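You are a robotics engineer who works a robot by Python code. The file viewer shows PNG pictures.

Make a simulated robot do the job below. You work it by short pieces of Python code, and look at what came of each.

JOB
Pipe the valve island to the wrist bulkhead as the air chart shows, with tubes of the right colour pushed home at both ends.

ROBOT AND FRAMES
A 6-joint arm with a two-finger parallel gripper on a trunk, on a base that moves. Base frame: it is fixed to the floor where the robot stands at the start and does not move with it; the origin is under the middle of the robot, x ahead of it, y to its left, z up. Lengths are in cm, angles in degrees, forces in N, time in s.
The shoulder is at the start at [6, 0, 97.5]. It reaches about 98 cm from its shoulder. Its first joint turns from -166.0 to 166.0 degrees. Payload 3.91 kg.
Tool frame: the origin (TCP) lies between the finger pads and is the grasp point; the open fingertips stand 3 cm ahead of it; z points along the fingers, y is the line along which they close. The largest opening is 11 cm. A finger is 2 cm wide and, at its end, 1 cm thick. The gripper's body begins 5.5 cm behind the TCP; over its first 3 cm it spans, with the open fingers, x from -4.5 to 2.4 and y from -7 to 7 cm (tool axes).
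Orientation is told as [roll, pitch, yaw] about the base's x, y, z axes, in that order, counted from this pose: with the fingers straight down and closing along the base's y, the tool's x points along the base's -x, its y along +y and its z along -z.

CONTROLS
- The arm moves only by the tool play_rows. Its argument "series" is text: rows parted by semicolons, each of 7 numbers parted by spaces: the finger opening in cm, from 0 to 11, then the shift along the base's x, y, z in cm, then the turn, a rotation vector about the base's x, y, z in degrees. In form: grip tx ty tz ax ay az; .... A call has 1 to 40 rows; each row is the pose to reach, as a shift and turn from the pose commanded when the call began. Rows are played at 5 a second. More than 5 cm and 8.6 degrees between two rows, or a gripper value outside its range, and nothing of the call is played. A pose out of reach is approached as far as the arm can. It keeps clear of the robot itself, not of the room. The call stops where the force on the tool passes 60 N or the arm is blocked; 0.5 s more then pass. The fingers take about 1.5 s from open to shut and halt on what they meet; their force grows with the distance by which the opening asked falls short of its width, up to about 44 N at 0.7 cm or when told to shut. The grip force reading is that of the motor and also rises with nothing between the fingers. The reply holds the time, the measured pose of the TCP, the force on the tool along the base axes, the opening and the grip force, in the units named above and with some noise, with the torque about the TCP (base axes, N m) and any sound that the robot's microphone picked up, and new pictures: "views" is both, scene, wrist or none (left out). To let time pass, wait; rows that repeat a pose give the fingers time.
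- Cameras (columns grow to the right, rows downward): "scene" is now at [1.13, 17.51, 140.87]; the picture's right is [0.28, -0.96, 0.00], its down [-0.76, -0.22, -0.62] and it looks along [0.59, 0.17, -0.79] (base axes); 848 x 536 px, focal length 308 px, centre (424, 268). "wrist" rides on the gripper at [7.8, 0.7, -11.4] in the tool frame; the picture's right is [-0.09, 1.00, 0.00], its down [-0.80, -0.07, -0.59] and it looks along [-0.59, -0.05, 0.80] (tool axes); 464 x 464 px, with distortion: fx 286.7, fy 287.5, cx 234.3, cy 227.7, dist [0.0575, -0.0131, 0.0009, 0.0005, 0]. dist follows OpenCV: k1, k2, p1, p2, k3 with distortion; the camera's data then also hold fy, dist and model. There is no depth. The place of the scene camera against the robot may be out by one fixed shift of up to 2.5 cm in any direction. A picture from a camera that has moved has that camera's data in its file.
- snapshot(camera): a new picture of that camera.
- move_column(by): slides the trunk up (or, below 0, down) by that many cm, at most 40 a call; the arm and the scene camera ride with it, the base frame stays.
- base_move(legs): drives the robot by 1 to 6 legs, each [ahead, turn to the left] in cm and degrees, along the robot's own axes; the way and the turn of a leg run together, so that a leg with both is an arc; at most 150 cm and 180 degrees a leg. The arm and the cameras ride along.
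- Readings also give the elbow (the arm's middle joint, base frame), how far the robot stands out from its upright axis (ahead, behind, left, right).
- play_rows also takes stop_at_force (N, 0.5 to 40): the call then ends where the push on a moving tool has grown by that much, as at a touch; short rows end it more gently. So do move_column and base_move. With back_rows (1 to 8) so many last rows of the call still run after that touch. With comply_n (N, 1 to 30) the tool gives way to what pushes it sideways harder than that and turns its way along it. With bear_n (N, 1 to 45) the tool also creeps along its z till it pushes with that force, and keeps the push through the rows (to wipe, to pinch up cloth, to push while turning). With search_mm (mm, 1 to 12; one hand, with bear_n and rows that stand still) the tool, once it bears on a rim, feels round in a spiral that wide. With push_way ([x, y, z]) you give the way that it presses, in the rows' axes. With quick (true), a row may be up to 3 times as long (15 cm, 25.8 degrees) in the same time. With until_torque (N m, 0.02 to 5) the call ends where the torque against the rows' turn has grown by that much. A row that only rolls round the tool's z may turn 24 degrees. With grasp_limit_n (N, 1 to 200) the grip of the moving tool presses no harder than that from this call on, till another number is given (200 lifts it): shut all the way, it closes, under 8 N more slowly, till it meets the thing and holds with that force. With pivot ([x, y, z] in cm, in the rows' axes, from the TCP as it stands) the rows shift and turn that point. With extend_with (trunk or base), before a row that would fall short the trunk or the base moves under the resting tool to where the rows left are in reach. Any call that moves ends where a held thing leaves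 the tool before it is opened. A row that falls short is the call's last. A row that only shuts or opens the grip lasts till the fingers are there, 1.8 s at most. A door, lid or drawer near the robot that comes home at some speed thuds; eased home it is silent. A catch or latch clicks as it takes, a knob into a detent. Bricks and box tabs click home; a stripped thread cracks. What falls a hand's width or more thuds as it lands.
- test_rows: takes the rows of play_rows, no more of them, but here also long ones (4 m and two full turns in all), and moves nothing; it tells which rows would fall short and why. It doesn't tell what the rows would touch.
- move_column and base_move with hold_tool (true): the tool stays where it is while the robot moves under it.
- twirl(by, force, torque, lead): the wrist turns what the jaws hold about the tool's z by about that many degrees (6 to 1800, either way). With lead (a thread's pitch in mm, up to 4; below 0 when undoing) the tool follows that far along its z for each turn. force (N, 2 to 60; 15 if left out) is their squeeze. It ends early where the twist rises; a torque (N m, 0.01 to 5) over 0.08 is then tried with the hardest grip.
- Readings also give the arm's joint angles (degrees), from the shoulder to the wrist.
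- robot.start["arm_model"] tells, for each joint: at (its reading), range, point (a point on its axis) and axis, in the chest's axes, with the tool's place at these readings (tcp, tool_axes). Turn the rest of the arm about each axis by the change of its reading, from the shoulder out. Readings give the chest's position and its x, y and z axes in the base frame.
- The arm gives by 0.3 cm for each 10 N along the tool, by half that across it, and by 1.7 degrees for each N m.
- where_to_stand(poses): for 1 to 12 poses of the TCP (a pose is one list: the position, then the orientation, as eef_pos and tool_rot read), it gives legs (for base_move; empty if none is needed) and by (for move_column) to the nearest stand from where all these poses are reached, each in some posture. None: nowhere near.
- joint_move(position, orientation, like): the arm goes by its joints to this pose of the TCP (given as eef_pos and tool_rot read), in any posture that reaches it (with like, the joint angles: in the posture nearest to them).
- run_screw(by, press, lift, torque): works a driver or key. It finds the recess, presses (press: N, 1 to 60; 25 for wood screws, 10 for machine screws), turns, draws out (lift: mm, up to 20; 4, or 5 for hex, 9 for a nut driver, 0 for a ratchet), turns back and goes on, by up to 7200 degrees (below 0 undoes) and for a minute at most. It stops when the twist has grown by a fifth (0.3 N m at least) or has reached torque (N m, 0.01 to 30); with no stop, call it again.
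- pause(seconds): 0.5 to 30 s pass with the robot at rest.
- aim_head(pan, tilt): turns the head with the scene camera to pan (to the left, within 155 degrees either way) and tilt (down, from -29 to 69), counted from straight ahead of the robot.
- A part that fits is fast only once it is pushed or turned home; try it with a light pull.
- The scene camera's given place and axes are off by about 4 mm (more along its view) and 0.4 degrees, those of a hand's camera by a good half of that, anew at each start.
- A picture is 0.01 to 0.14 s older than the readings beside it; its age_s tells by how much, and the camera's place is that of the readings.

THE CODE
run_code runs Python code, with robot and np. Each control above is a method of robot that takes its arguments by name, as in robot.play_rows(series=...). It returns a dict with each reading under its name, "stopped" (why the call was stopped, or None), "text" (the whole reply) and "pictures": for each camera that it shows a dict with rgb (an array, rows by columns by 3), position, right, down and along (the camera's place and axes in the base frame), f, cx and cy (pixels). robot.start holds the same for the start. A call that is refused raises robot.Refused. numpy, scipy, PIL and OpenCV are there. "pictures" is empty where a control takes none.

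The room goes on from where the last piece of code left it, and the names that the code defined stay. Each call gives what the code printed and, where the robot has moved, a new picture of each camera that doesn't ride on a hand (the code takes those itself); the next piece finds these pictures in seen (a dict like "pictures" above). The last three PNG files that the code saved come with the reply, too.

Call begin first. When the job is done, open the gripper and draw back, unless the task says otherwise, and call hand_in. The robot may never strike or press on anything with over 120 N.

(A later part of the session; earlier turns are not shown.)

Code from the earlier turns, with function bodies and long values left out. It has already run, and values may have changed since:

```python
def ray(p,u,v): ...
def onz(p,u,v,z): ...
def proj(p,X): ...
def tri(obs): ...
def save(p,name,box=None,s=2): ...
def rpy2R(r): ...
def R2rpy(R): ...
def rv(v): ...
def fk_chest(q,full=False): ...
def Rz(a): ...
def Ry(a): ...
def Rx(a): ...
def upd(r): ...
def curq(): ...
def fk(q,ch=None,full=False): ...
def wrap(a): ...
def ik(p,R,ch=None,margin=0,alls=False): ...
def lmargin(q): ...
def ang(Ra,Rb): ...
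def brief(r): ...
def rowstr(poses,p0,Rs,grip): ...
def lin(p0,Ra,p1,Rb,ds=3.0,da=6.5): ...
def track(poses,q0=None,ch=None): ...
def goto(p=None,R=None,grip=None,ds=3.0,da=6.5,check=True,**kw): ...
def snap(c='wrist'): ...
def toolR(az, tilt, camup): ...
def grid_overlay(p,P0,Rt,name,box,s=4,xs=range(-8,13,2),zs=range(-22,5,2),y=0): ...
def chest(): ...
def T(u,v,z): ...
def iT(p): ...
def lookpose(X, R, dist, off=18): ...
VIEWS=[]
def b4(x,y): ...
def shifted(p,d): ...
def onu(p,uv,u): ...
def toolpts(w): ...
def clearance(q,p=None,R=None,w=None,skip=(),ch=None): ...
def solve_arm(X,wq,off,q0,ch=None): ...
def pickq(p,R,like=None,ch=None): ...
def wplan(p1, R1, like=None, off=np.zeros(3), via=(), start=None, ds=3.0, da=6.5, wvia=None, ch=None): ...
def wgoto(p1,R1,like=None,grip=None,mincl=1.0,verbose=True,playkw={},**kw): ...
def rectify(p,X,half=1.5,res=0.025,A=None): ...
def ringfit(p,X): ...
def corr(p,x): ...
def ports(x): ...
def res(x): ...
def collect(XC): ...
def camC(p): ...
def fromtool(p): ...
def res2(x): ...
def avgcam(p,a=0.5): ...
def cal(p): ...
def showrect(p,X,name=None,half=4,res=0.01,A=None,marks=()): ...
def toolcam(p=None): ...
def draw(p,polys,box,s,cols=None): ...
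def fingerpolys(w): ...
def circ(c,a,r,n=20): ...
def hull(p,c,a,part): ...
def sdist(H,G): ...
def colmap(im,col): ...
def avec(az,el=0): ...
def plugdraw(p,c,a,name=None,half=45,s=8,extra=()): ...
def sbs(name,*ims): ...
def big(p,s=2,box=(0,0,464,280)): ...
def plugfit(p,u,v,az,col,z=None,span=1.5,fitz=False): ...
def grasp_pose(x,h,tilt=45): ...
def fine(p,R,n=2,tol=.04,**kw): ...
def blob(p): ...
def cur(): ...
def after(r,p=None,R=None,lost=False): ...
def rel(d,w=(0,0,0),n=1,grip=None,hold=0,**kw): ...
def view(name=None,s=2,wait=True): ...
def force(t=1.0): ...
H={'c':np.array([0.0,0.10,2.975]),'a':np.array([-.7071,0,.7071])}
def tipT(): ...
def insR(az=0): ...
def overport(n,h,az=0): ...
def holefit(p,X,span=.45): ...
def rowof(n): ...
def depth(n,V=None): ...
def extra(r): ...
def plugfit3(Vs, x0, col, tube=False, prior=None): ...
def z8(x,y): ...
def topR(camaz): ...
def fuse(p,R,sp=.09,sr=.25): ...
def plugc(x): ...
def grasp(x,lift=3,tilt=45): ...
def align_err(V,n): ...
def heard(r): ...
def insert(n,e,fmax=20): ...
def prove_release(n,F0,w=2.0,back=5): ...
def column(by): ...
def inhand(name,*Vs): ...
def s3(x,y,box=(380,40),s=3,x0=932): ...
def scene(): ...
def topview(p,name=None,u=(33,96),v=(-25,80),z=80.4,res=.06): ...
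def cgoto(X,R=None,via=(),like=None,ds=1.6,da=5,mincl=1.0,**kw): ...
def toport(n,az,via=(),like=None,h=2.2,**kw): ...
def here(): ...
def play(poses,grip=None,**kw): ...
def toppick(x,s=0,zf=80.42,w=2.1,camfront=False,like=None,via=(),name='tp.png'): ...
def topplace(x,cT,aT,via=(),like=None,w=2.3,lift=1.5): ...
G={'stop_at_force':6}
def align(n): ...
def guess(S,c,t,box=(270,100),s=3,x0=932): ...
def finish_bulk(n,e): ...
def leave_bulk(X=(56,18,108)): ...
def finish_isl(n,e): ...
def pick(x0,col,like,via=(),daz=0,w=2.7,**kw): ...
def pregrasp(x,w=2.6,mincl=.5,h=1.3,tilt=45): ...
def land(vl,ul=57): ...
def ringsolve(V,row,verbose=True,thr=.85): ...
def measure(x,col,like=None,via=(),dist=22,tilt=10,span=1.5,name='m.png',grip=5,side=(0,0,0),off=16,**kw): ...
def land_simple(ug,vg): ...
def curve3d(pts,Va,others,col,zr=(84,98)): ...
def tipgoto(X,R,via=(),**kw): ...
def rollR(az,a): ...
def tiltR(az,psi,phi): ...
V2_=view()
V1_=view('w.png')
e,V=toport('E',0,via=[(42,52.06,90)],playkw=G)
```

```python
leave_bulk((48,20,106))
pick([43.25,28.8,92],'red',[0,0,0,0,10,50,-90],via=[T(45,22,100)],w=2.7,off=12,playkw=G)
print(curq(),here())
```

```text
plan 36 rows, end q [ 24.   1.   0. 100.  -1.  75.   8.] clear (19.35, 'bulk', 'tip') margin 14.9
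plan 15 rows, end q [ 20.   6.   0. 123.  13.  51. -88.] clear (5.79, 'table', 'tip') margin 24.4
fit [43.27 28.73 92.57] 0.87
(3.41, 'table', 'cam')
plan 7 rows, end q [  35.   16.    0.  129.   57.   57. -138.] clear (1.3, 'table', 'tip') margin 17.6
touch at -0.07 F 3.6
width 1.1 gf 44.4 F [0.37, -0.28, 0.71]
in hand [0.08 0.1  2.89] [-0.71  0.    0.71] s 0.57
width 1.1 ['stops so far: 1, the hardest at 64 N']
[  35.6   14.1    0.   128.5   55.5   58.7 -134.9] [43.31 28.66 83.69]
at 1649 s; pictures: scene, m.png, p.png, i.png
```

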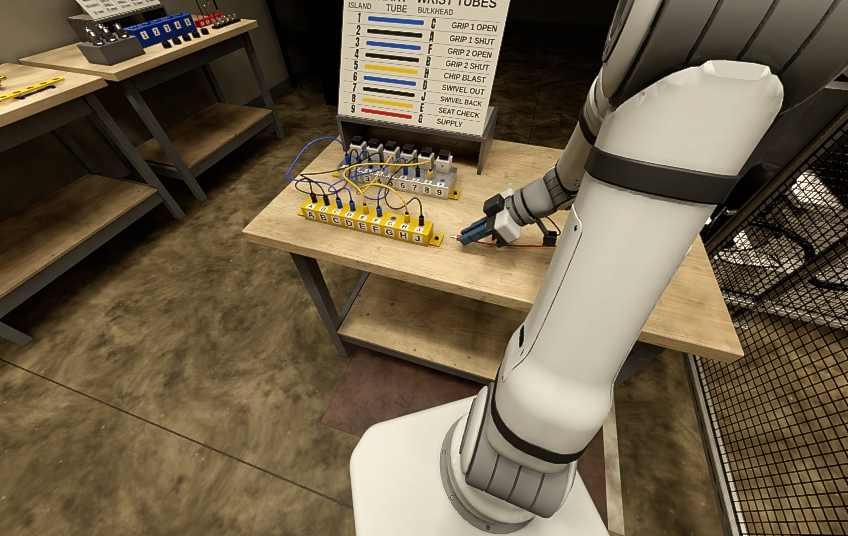

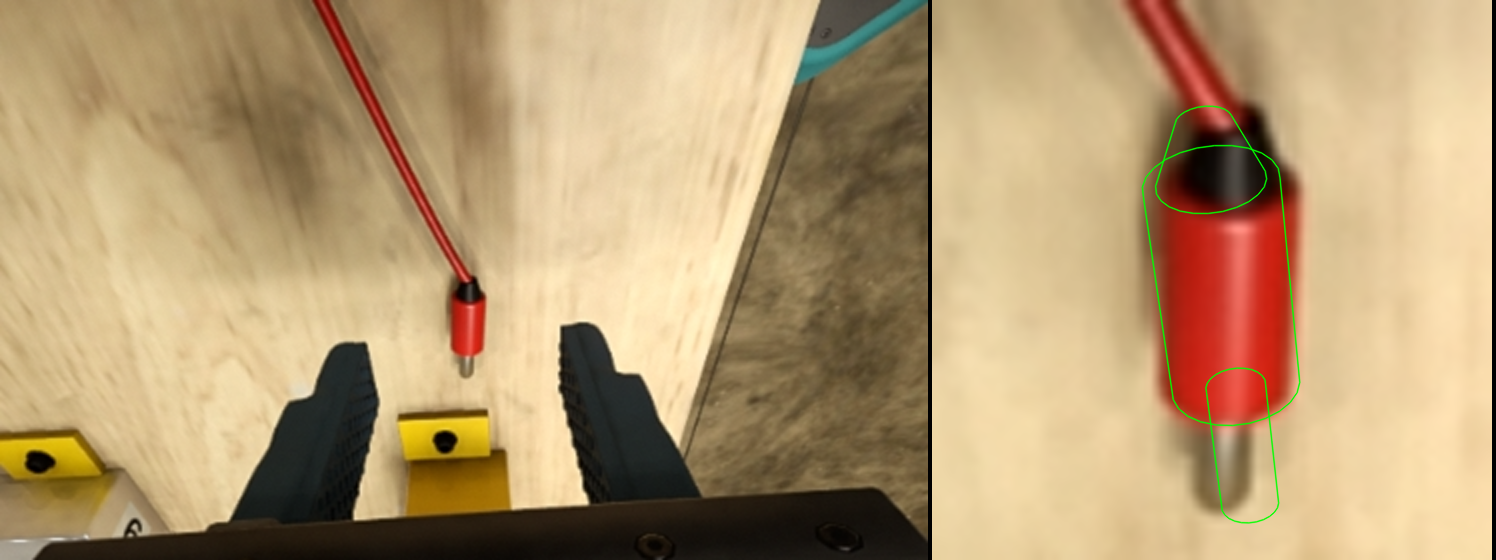

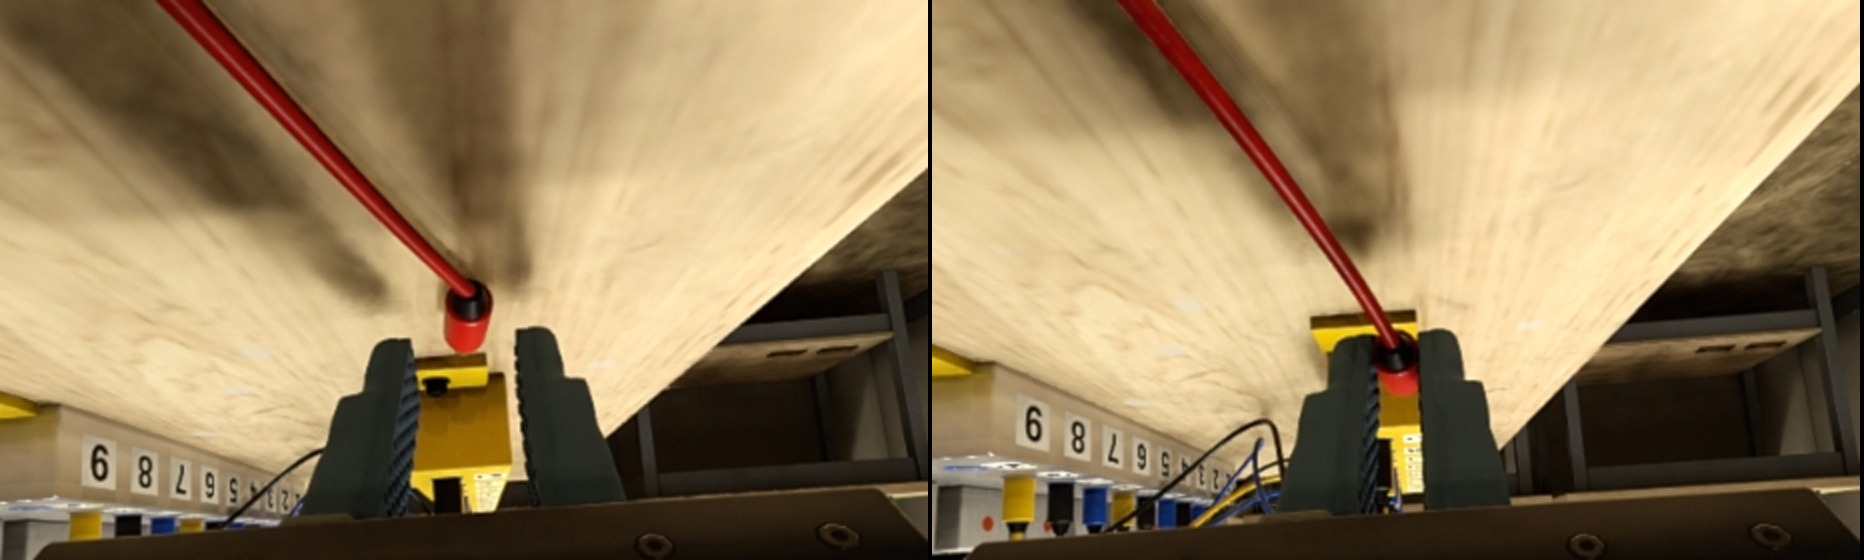

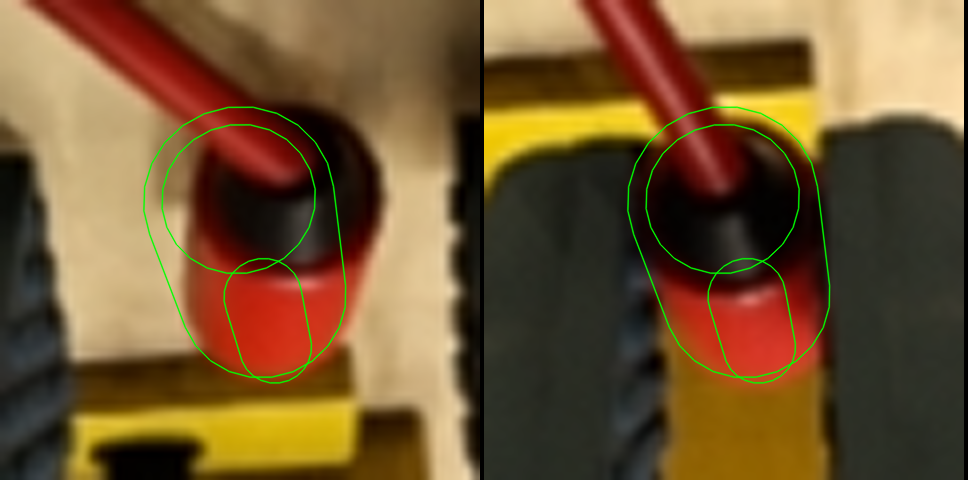

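```python
H['c']=H['c']-.04*np.array([.707,0,.707])
kw=dict(ds=1.6,da=5,playkw=G)
cgoto((45,25,95),tiltR(148,90,90),via=[(43.7,27,91)],like=[0,0,0,0,64,103,-65],mincl=1.5,**kw);V1_=view()
cgoto((49,13,112),tiltR(110,100,65),like=[0,0,0,0,64,95,0],**kw);V2_=view()
cgoto((56,0,123),tiltR(75,105,40),via=[(52,7,119)],like=[0,0,0,0,55,80,60],**kw);upd(robot.pause(seconds=1));V3_=view()
cgoto((61,2,122),insR(55),like=[0,0,0,0,45,90,102],**kw);upd(robot.pause(seconds=2));V4_=view();S=scene()
sbs('w.png',big(V1_),big(V2_));sbs('w2.png',big(V3_),big(V4_));save(S,'s.png',box=(450,0,750,280),s=3)
```

```text
plan 21 rows, end q [ 47.  28.   0. 117.  67. 106. -58.] clear (3.41, 'table', 'tip') margin 9.5
plan 14 rows, end q [ 64.   8.   0. 107.  73. 100.  -4.] clear (9.11, 'table', 'body') margin 9.9
plan 12 rows, end q [72. 10.  0. 79. 65. 89. 48.] clear (21.2, 'table', 'arm') margin 15.6
plan 10 rows, end q [ 62.  21.   0.  55.  45.  96. 104.] clear (21.2, 'table', 'arm') margin 18.9
at 1679 s; pictures: scene, w.png, w2.png, s.png
```

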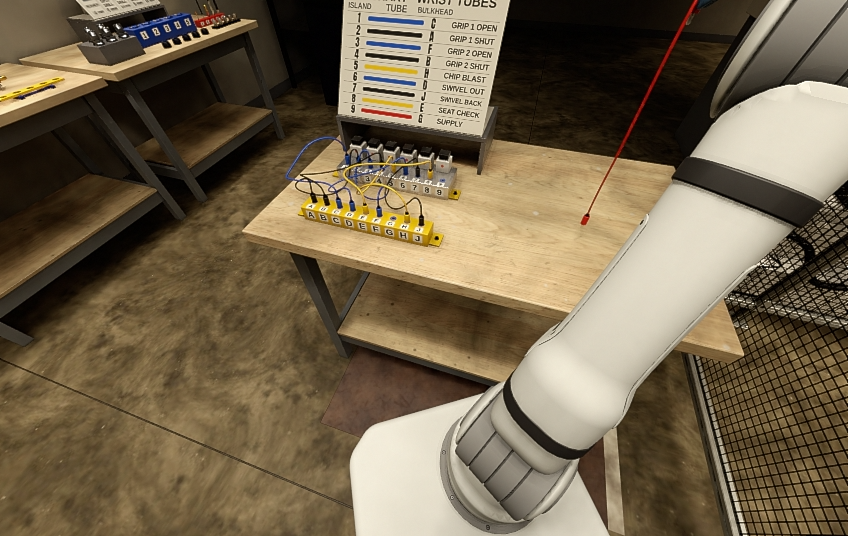

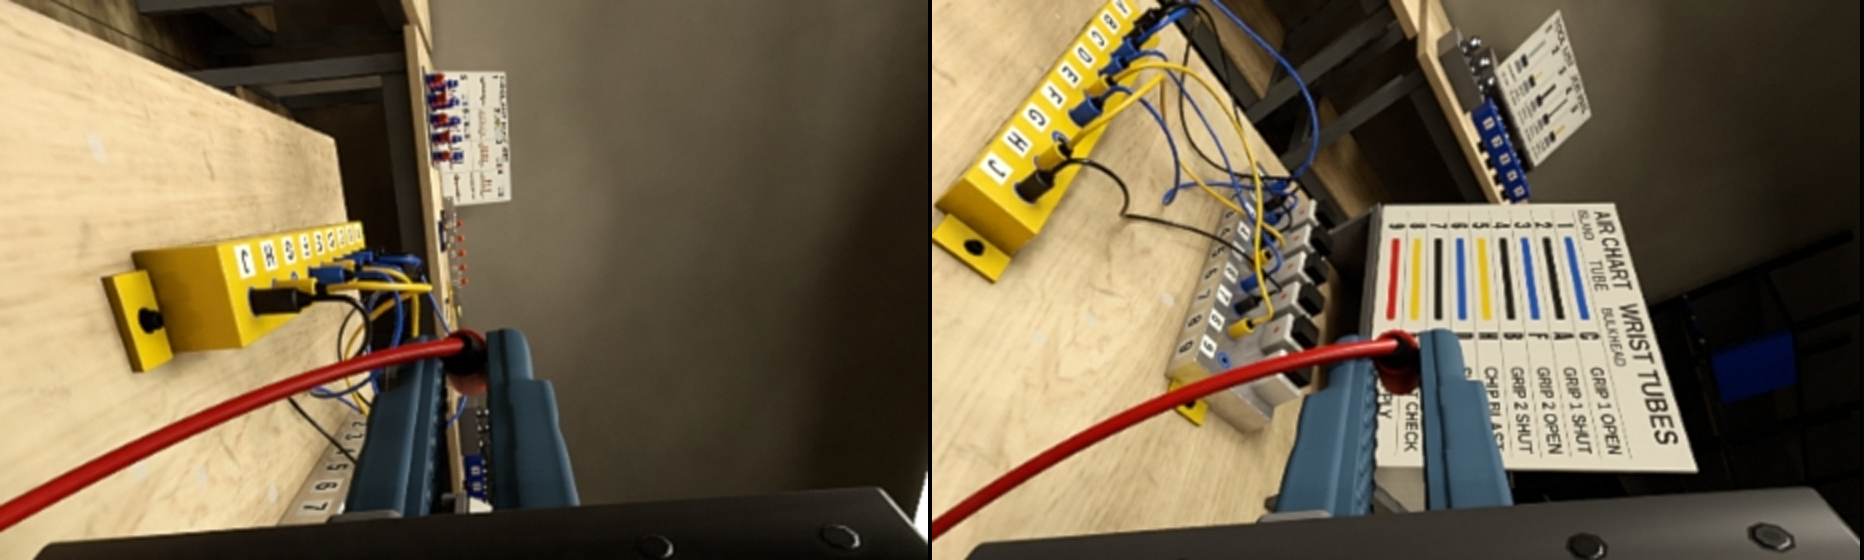

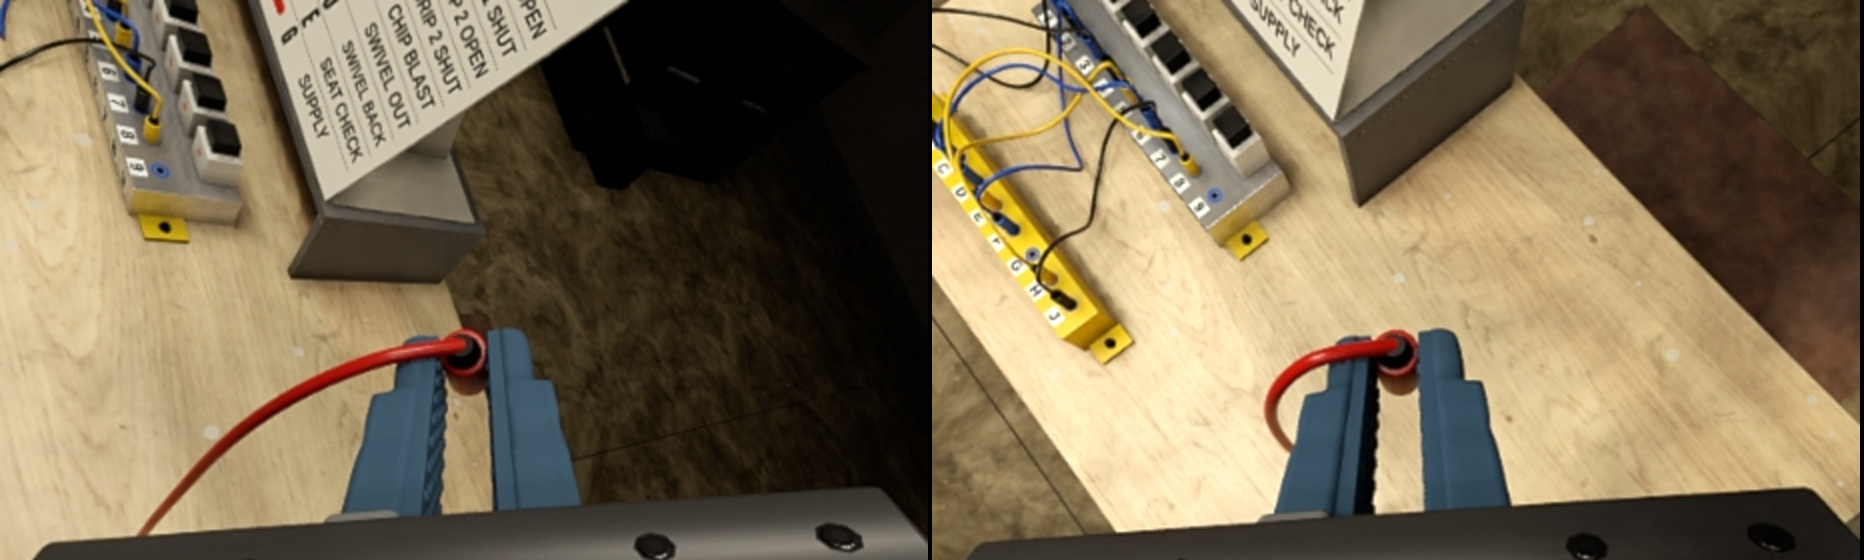

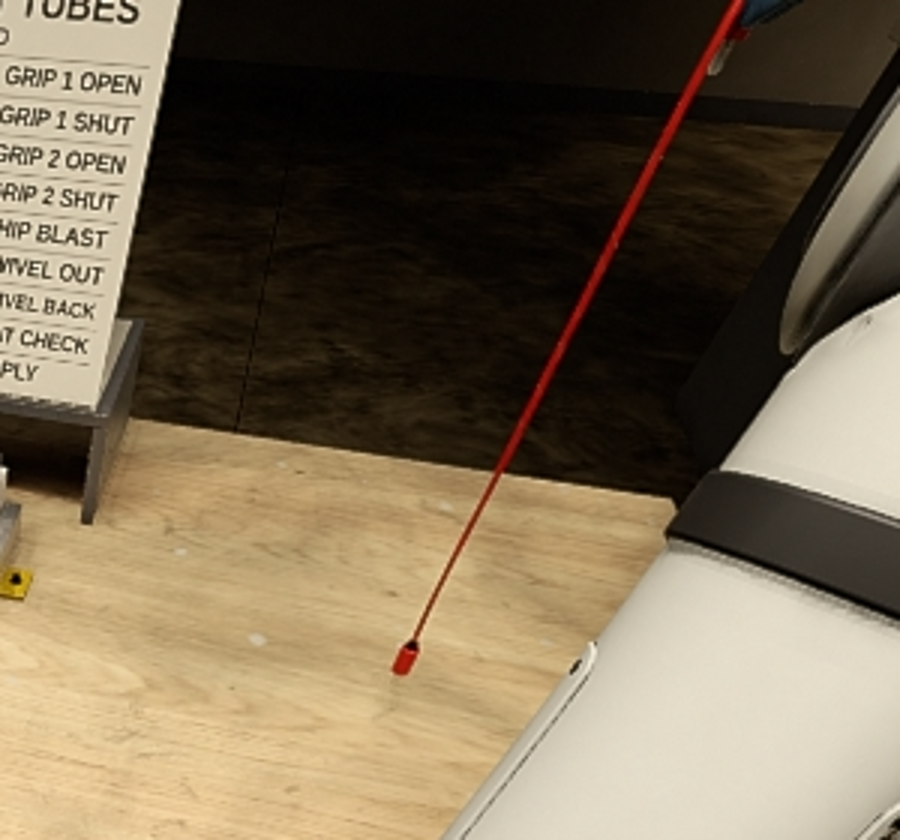

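```python
land_simple(62.5,2.0)
vk=38.45
e,V=toport('9',55,via=[(59.5,vk-8.5,95),(62,vk-4,90.5)],playkw=G);print(e)
```

```text
plan 3 rows, end q [ 61.  22.   0.  55.  45.  95. 104.] clear (21.19, 'table', 'arm') margin 19.5
plan 16 rows, end q [51.  9.  0. 85. 44. 76. 99.] clear (21.19, 'table', 'arm') margin 21.6
plan 15 rows, end q [ 35.   4.   0. 110.  50.  50.  95.] clear (17.14, 'chart1', 'tip') margin 37.2
plan 15 rows, end q [ 20.  21.   0. 108.  65.  32.  86.] clear (2.07, 'valves', 'tip') margin 36.1
t=1701.6 p=[55.94, 44.41, 90.6] rot=[-0.2, 45.5, -117.7] F=[-0.1, -0.2, -0.3] mF=None T=[0.0, -0.01, 0.01] w=1.15 gf=44.4 q=[20.0, 20.8, 0.0, 108.5, 66.3, 31.8, 84.6] stop=None
no rings
by rings [ 0.04 -0.   -2.17] by hole (array([ 0.12, -0.01, -2.17]), 0.94)
no rings
by rings [-0.03  0.02 -2.19] by hole (array([ 0.01, -0.04, -2.19]), 0.96)
[ 0.01 -0.02 -2.19]
at 1704 s; pictures: scene, s.png, r.png
```

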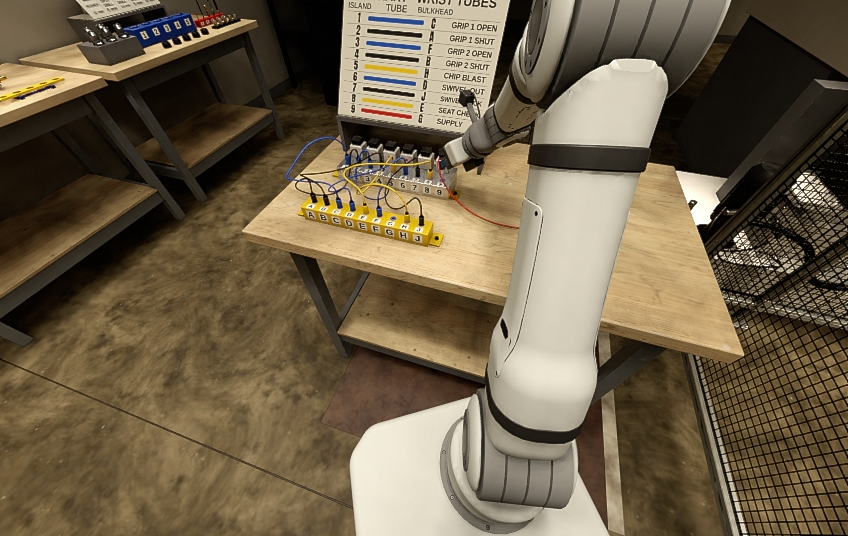

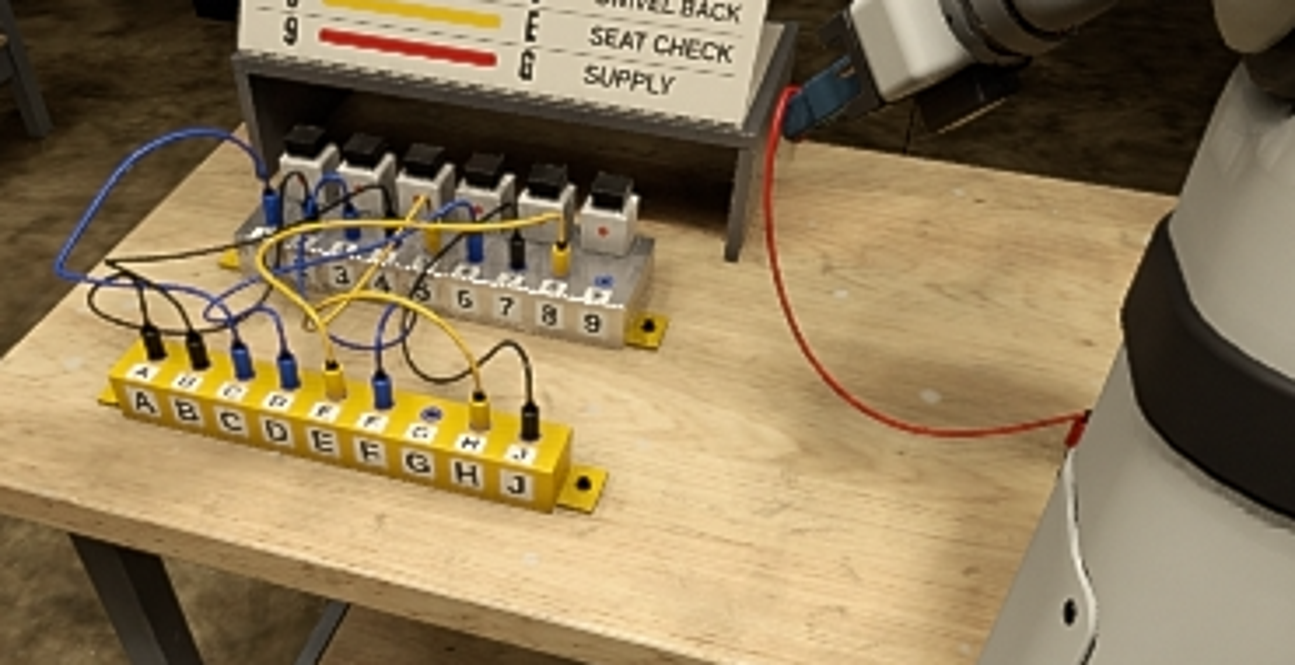

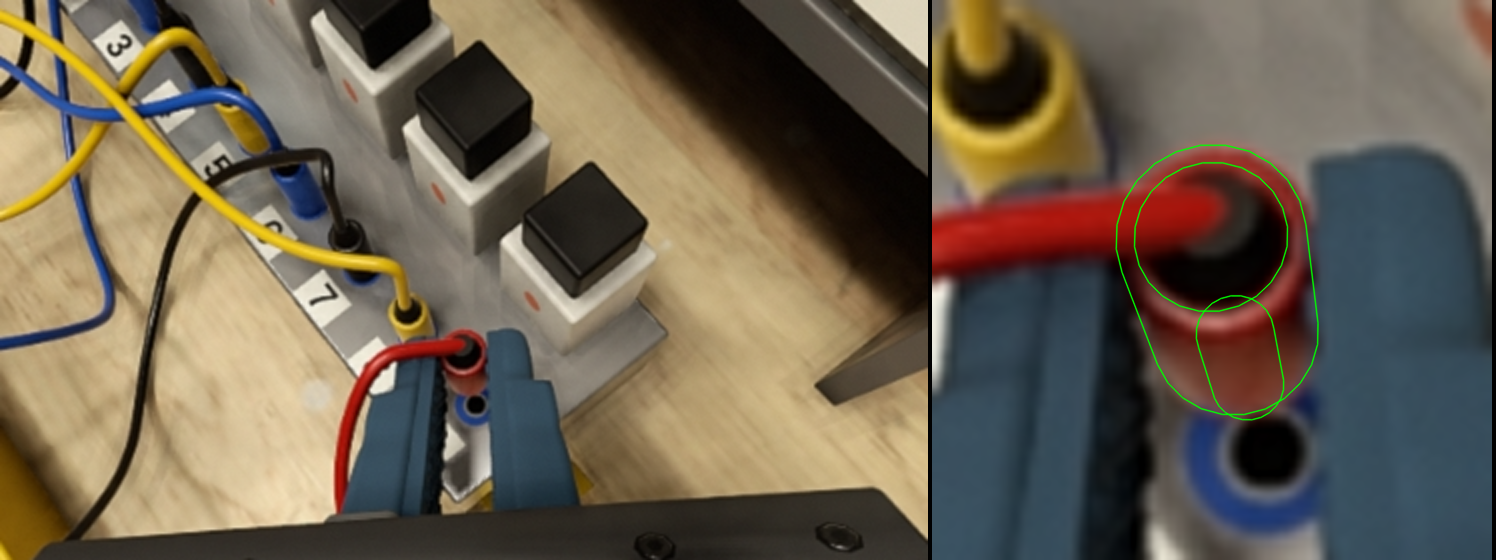

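```python
S=finish_isl('9',e)
```

```text
0.10:[0.1, -0.5, 1.1] | -0.05:[-1.7, -1.6, 1.8] | -0.20:[-0.3, -0.8, 1.8] | -0.35:[-0.1, -0.7, 4.0] | -0.50:[-0.2, 0.2, 4.9] | -0.65:[-0.2, -0.5, 3.2] | -0.80:[-2.5, -0.7, 4.9] | -1.02:[-1.2, 0.2, 6.9] | -1.24:[-0.4, -0.3, 9.6] | -1.46:[-0.7, 0.8, 12.2] | -1.68:[-0.6, 0.5, 10.3] heard: snap | -1.90:[-1.1, 1.9, 11.6] | -2.12:[-0.1, 0.9, 16.3] | -2.34:[0.5, -0.5, 21.0]
True
pull [-0.61 -1.49 -4.65] depth None []
rest [-1.24 -0.79  1.26]
back [0.3, 0.4, 0.7] None []
plan 11 rows, end q [ 46.   8.   0. 112.  54.  55.  81.] clear (5.23, 'valves', 'tip') margin 33.7
at 1734 s; pictures: scene, r.png
```

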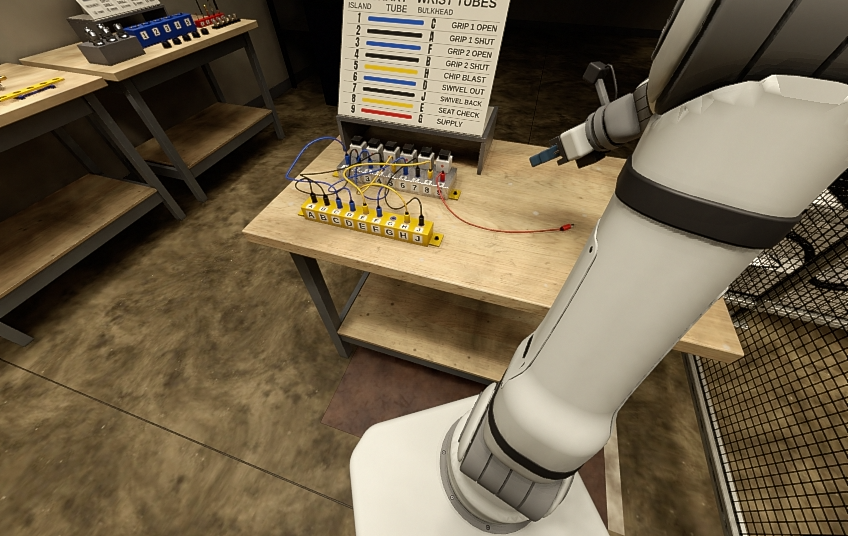

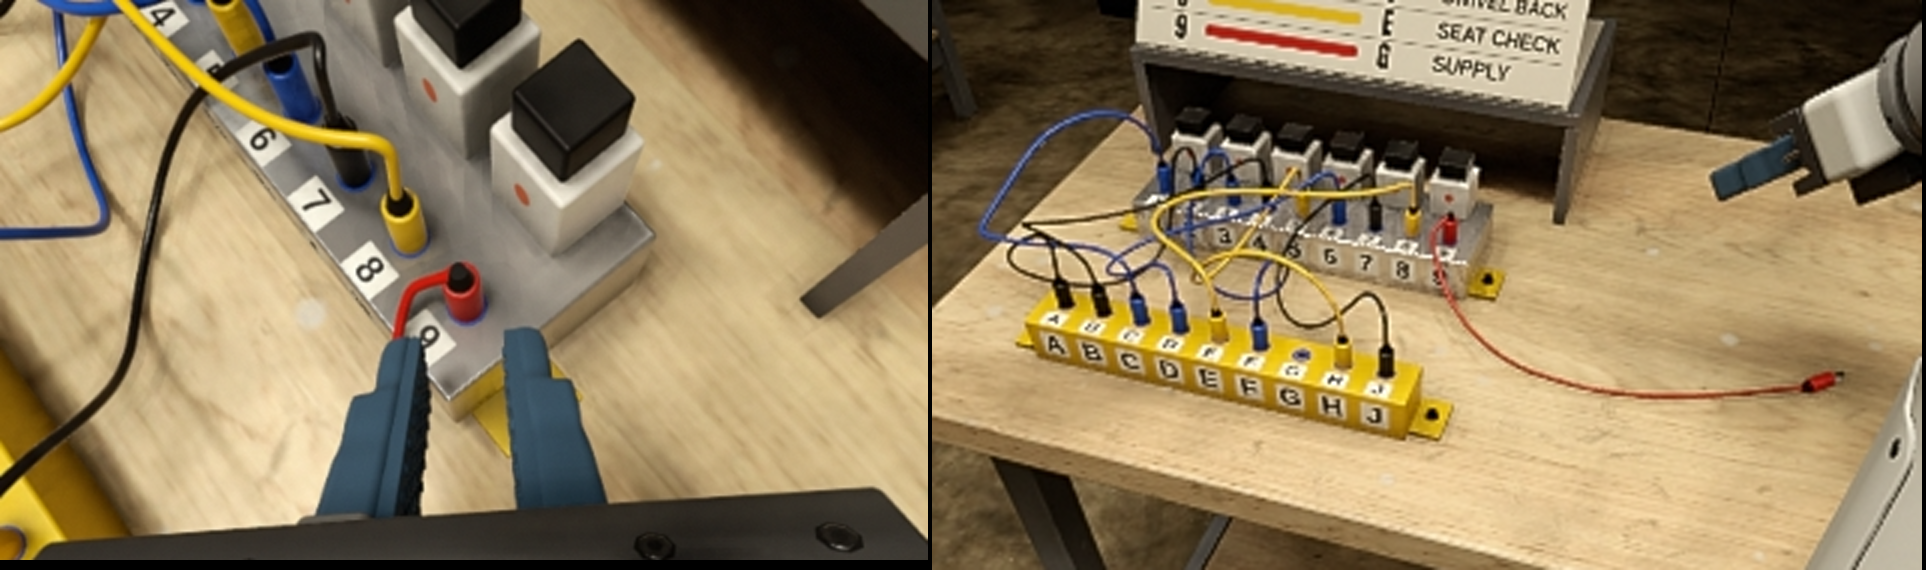

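```python
x0=guess(S,(1822,381),(1843,375));print(x0)
x,sc=measure(x0,'red',like=[0,0,0,0,0,50,70],via=[T(57,12,98)],span=1)
topview(VIEWS[-1],'t.png',u=(48,68),v=(-2,22),z=80.5,res=.03);print(x,sc)
```

```text
[ 57.86   5.83 -51.94]
plan 15 rows, end q [ 38.  18.   0. 104.  -9.  51.  52.] clear (6.61, 'table', 'tip') margin 36.4
fit [ 57.6    6.51 -54.83] 0.92
[ 57.6    6.51 -54.83] 0.9213599377859554
at 1738 s; pictures: scene, m.png, t.png
```

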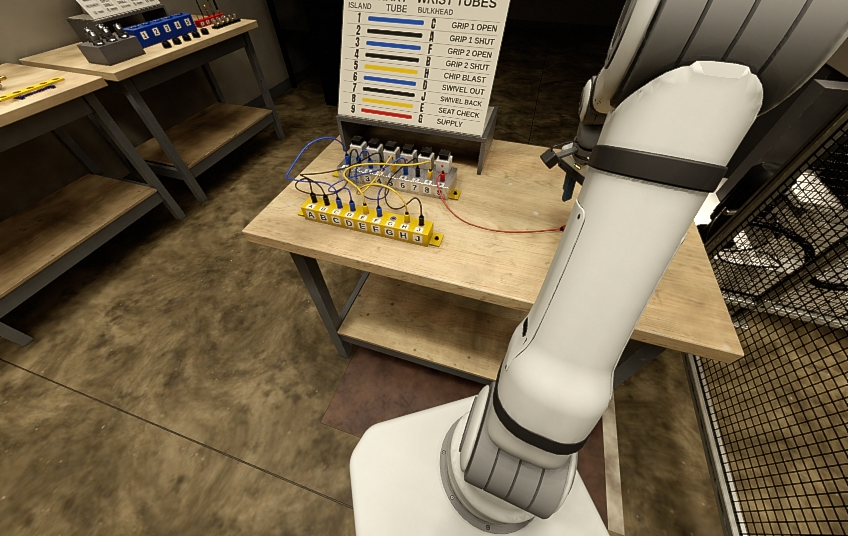

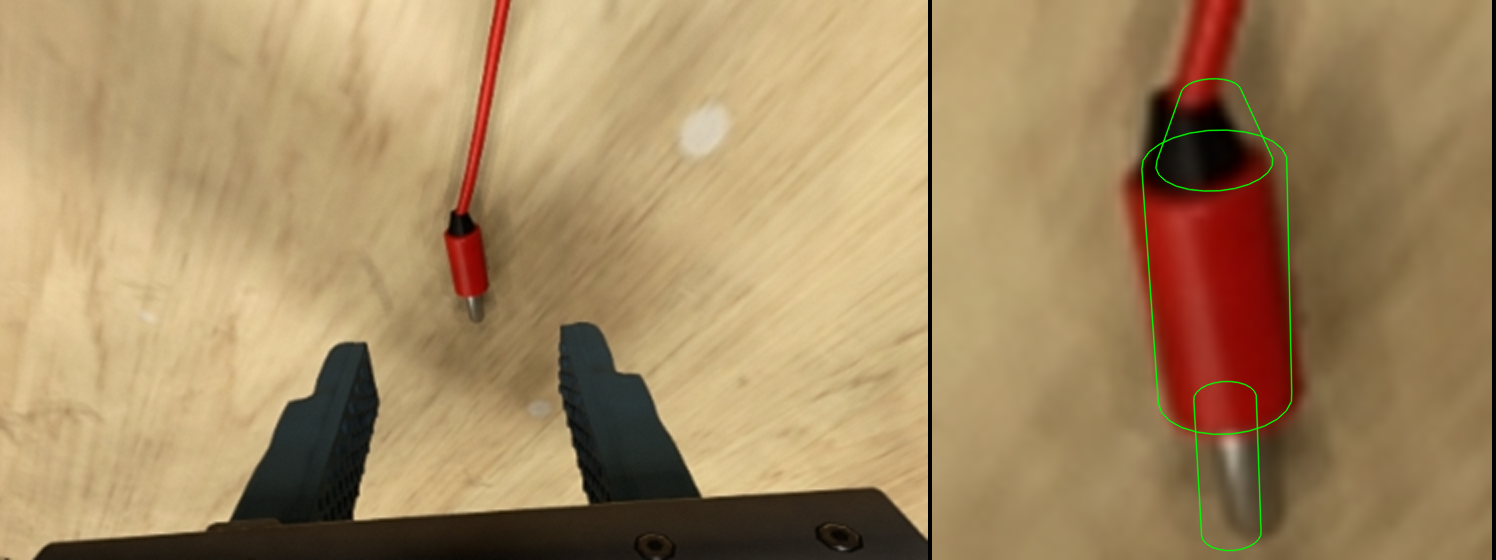

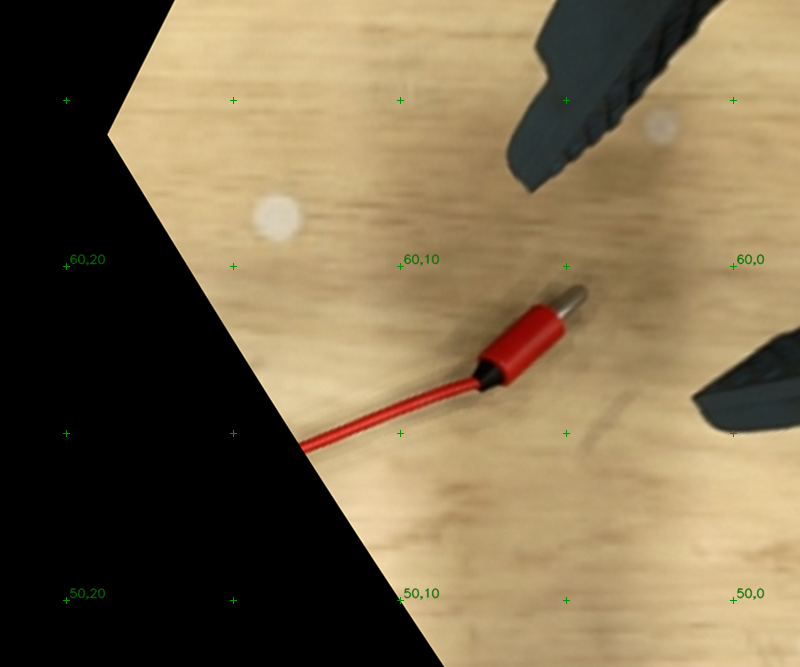

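```python
xg=np.array([57.62,6.45,-64.])
Vp=pregrasp(xg,w=2.9);Vo,Vg=grasp(xg)
sbs('p.png',big(Vp),big(Vg));inhand('i.png',Vo,Vg)
```

```text
plan 9 rows, end q [ 24.  23.   0. 118. -67.  47. 125.] clear (1.3, 'table', 'tip') margin 29.2
touch at -0.0 F 1.6
width 1.11 gf 43.5 F [-0.36, -0.01, 0.61]
in hand [0.07 0.1  2.9 ] [-0.71  0.    0.71] s 0.58
width 1.11 ['stops so far: 1, the hardest at 64 N']
at 1748 s; pictures: scene, p.png, i.png
```

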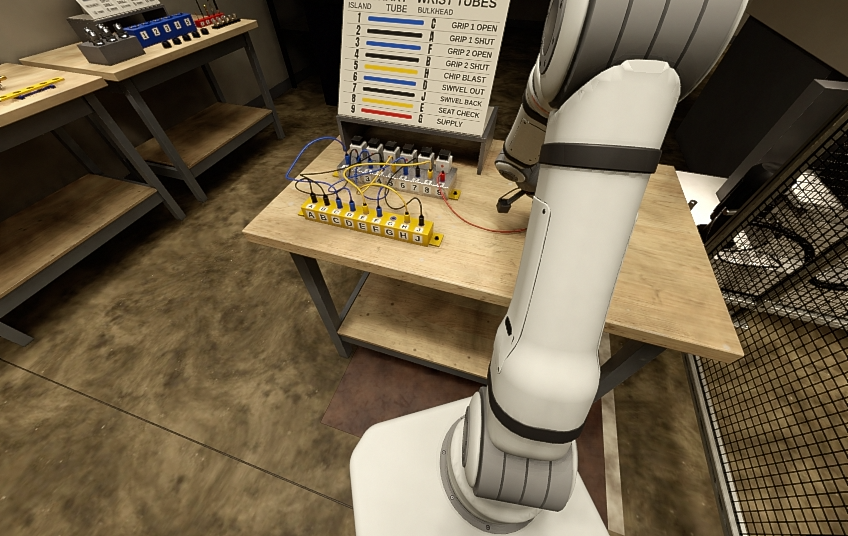

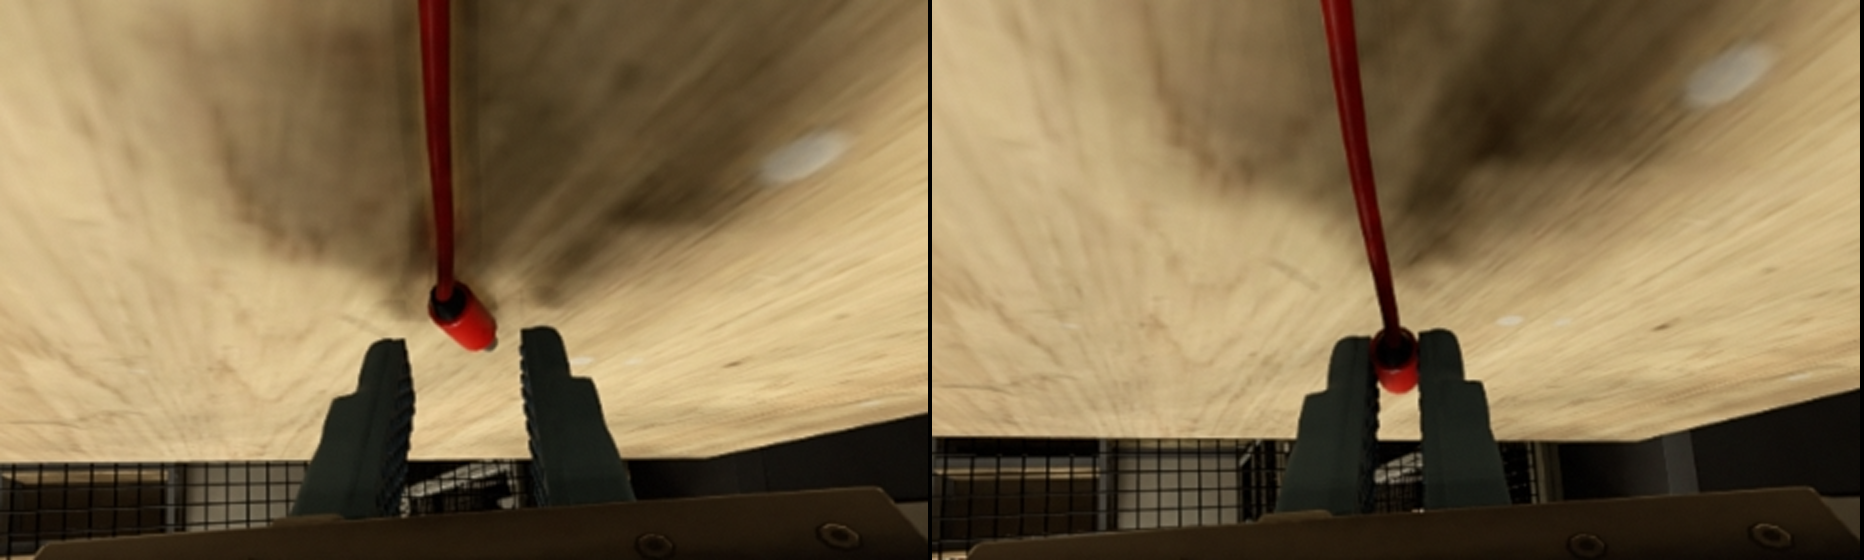

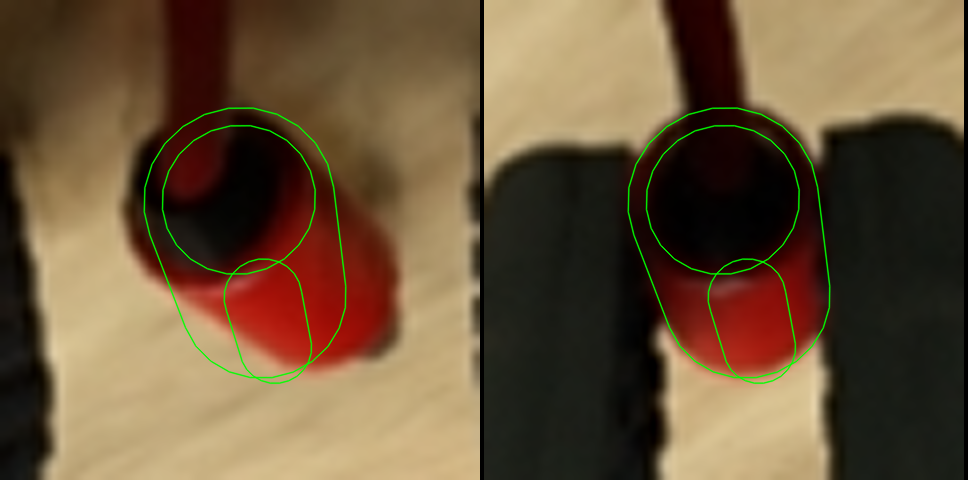

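```python
cgoto((56,36,115),insR(0),via=[(57.5,10,92),(56,19,105)],like=[0,0,0,0,140,-45,60],ds=2,playkw=G);V1_=view()
cgoto((59,37.5,117.5),ds=.8,playkw={'stop_at_force':3});V2_=view();S1=scene()
sbs('w.png',big(V1_),big(V2_));print(force(1.0))
```

```text
plan 37 rows, end q [ -0.  -1.   0.  94. 150. -51.  44.] clear (3.76, 'table', 'tip') margin 13.6
plan 6 rows, end q [  0.   4.   0.  84. 152. -55.  41.] clear (20.86, 'chart2', 'tip') margin 11.7
[-0.11  0.09 -0.19]
at 1770 s; pictures: scene, w.png
```

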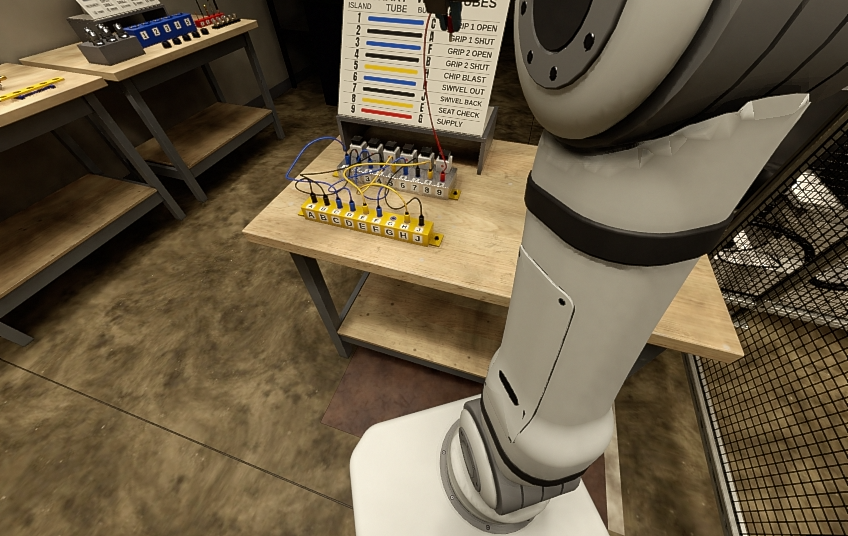

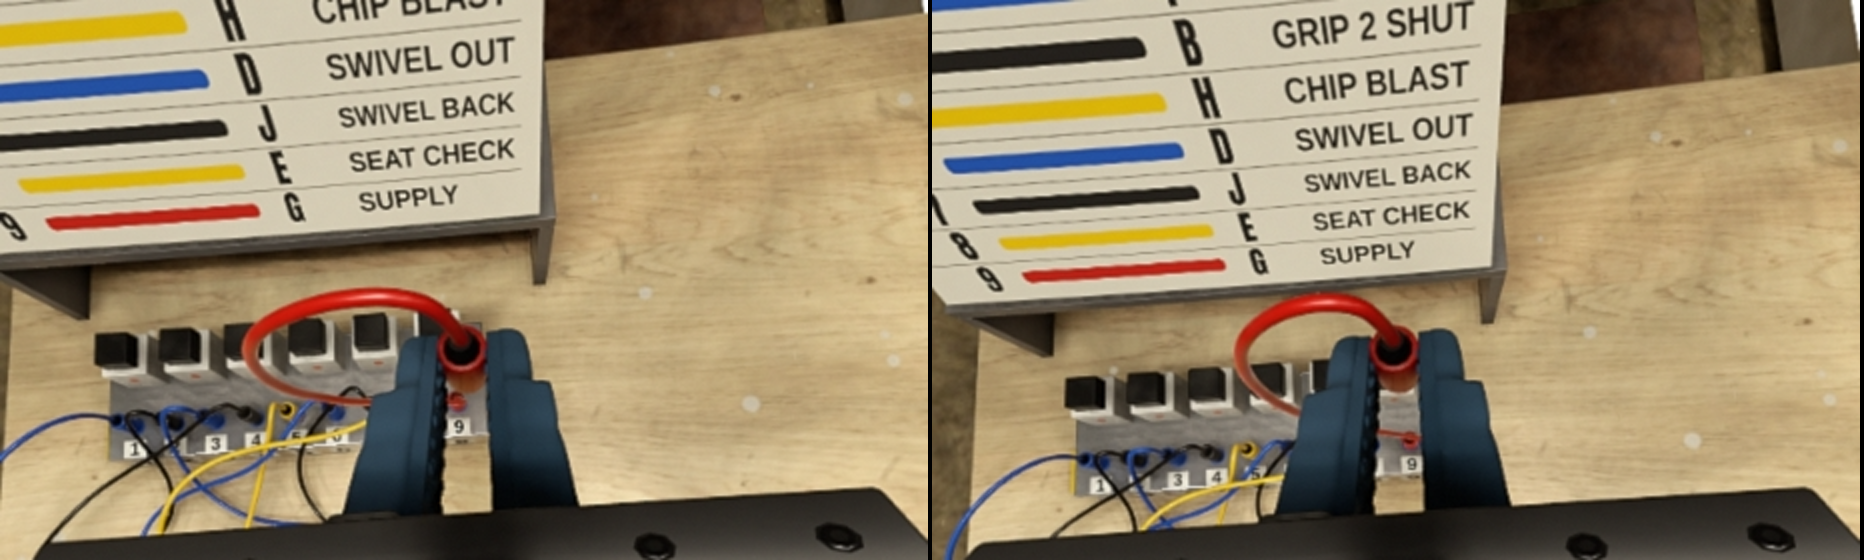

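```python
cgoto((42.5,45,104),via=[(50,41,113)],ds=1.6,playkw=G);V1_=view()
cgoto((41.8,45.26,94),via=[(41.8,45.2,100)],ds=1.4,playkw=G);V2_=view()
sbs('w.png',big(V1_),big(V2_))
```

```text
plan 15 rows, end q [-24.  -4.   0. 114. 132. -52.  81.] clear (19.17, 'bulk', 'tip') margin 13.1
plan 8 rows, end q [-25.   2.   0. 125. 120. -43. 100.] clear (9.17, 'bulk', 'tip') margin 22.2
at 1785 s; pictures: scene, w.png
```

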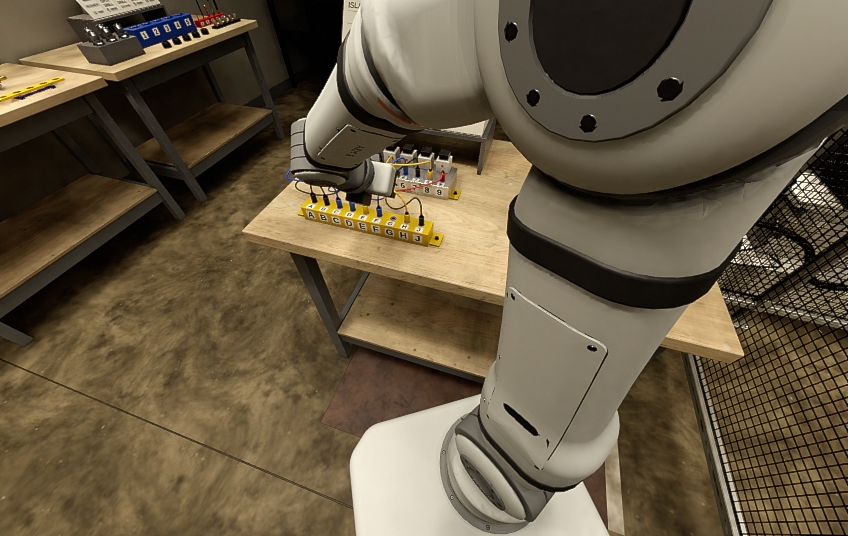

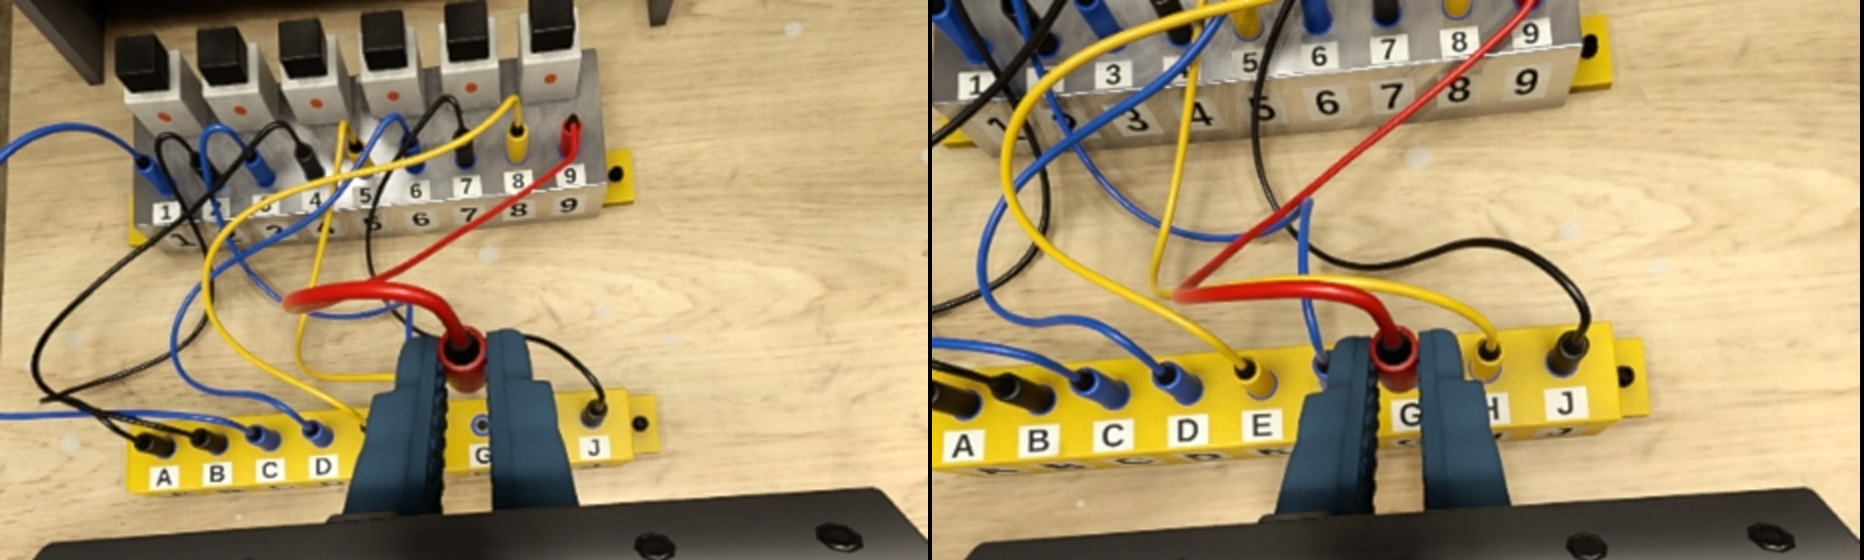

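```python
cgoto((60,35.5,117.5),via=[(41.8,45,101),(44,44,106),(52,40,114)],ds=1.6,playkw=G)
Ss=[];Vs=[]
for z in (119,120,120.8):
    cgoto((62,35,z),ds=.7,playkw={'stop_at_force':2.5},verbose=False);print(z,force(1.0));Ss.append(scene());Vs.append(view())
sbs('s.png',*[big(s,5,(400,90,490,200)) for s in Ss]);sbs('w.png',*[big(v,3,(130,130,330,280)) for v in Vs])
```

```text
plan 23 rows, end q [  3.   4.   0.  84. 154. -53.  38.] clear (10.64, 'bulk', 'tip') margin 9.6
119 [ 0.14 -0.2  -0.13]
120 [ 0.16  0.   -0.55]
120.8 [ 0.05 -0.07 -0.75]
at 1808 s; pictures: scene, s.png, w.png
```

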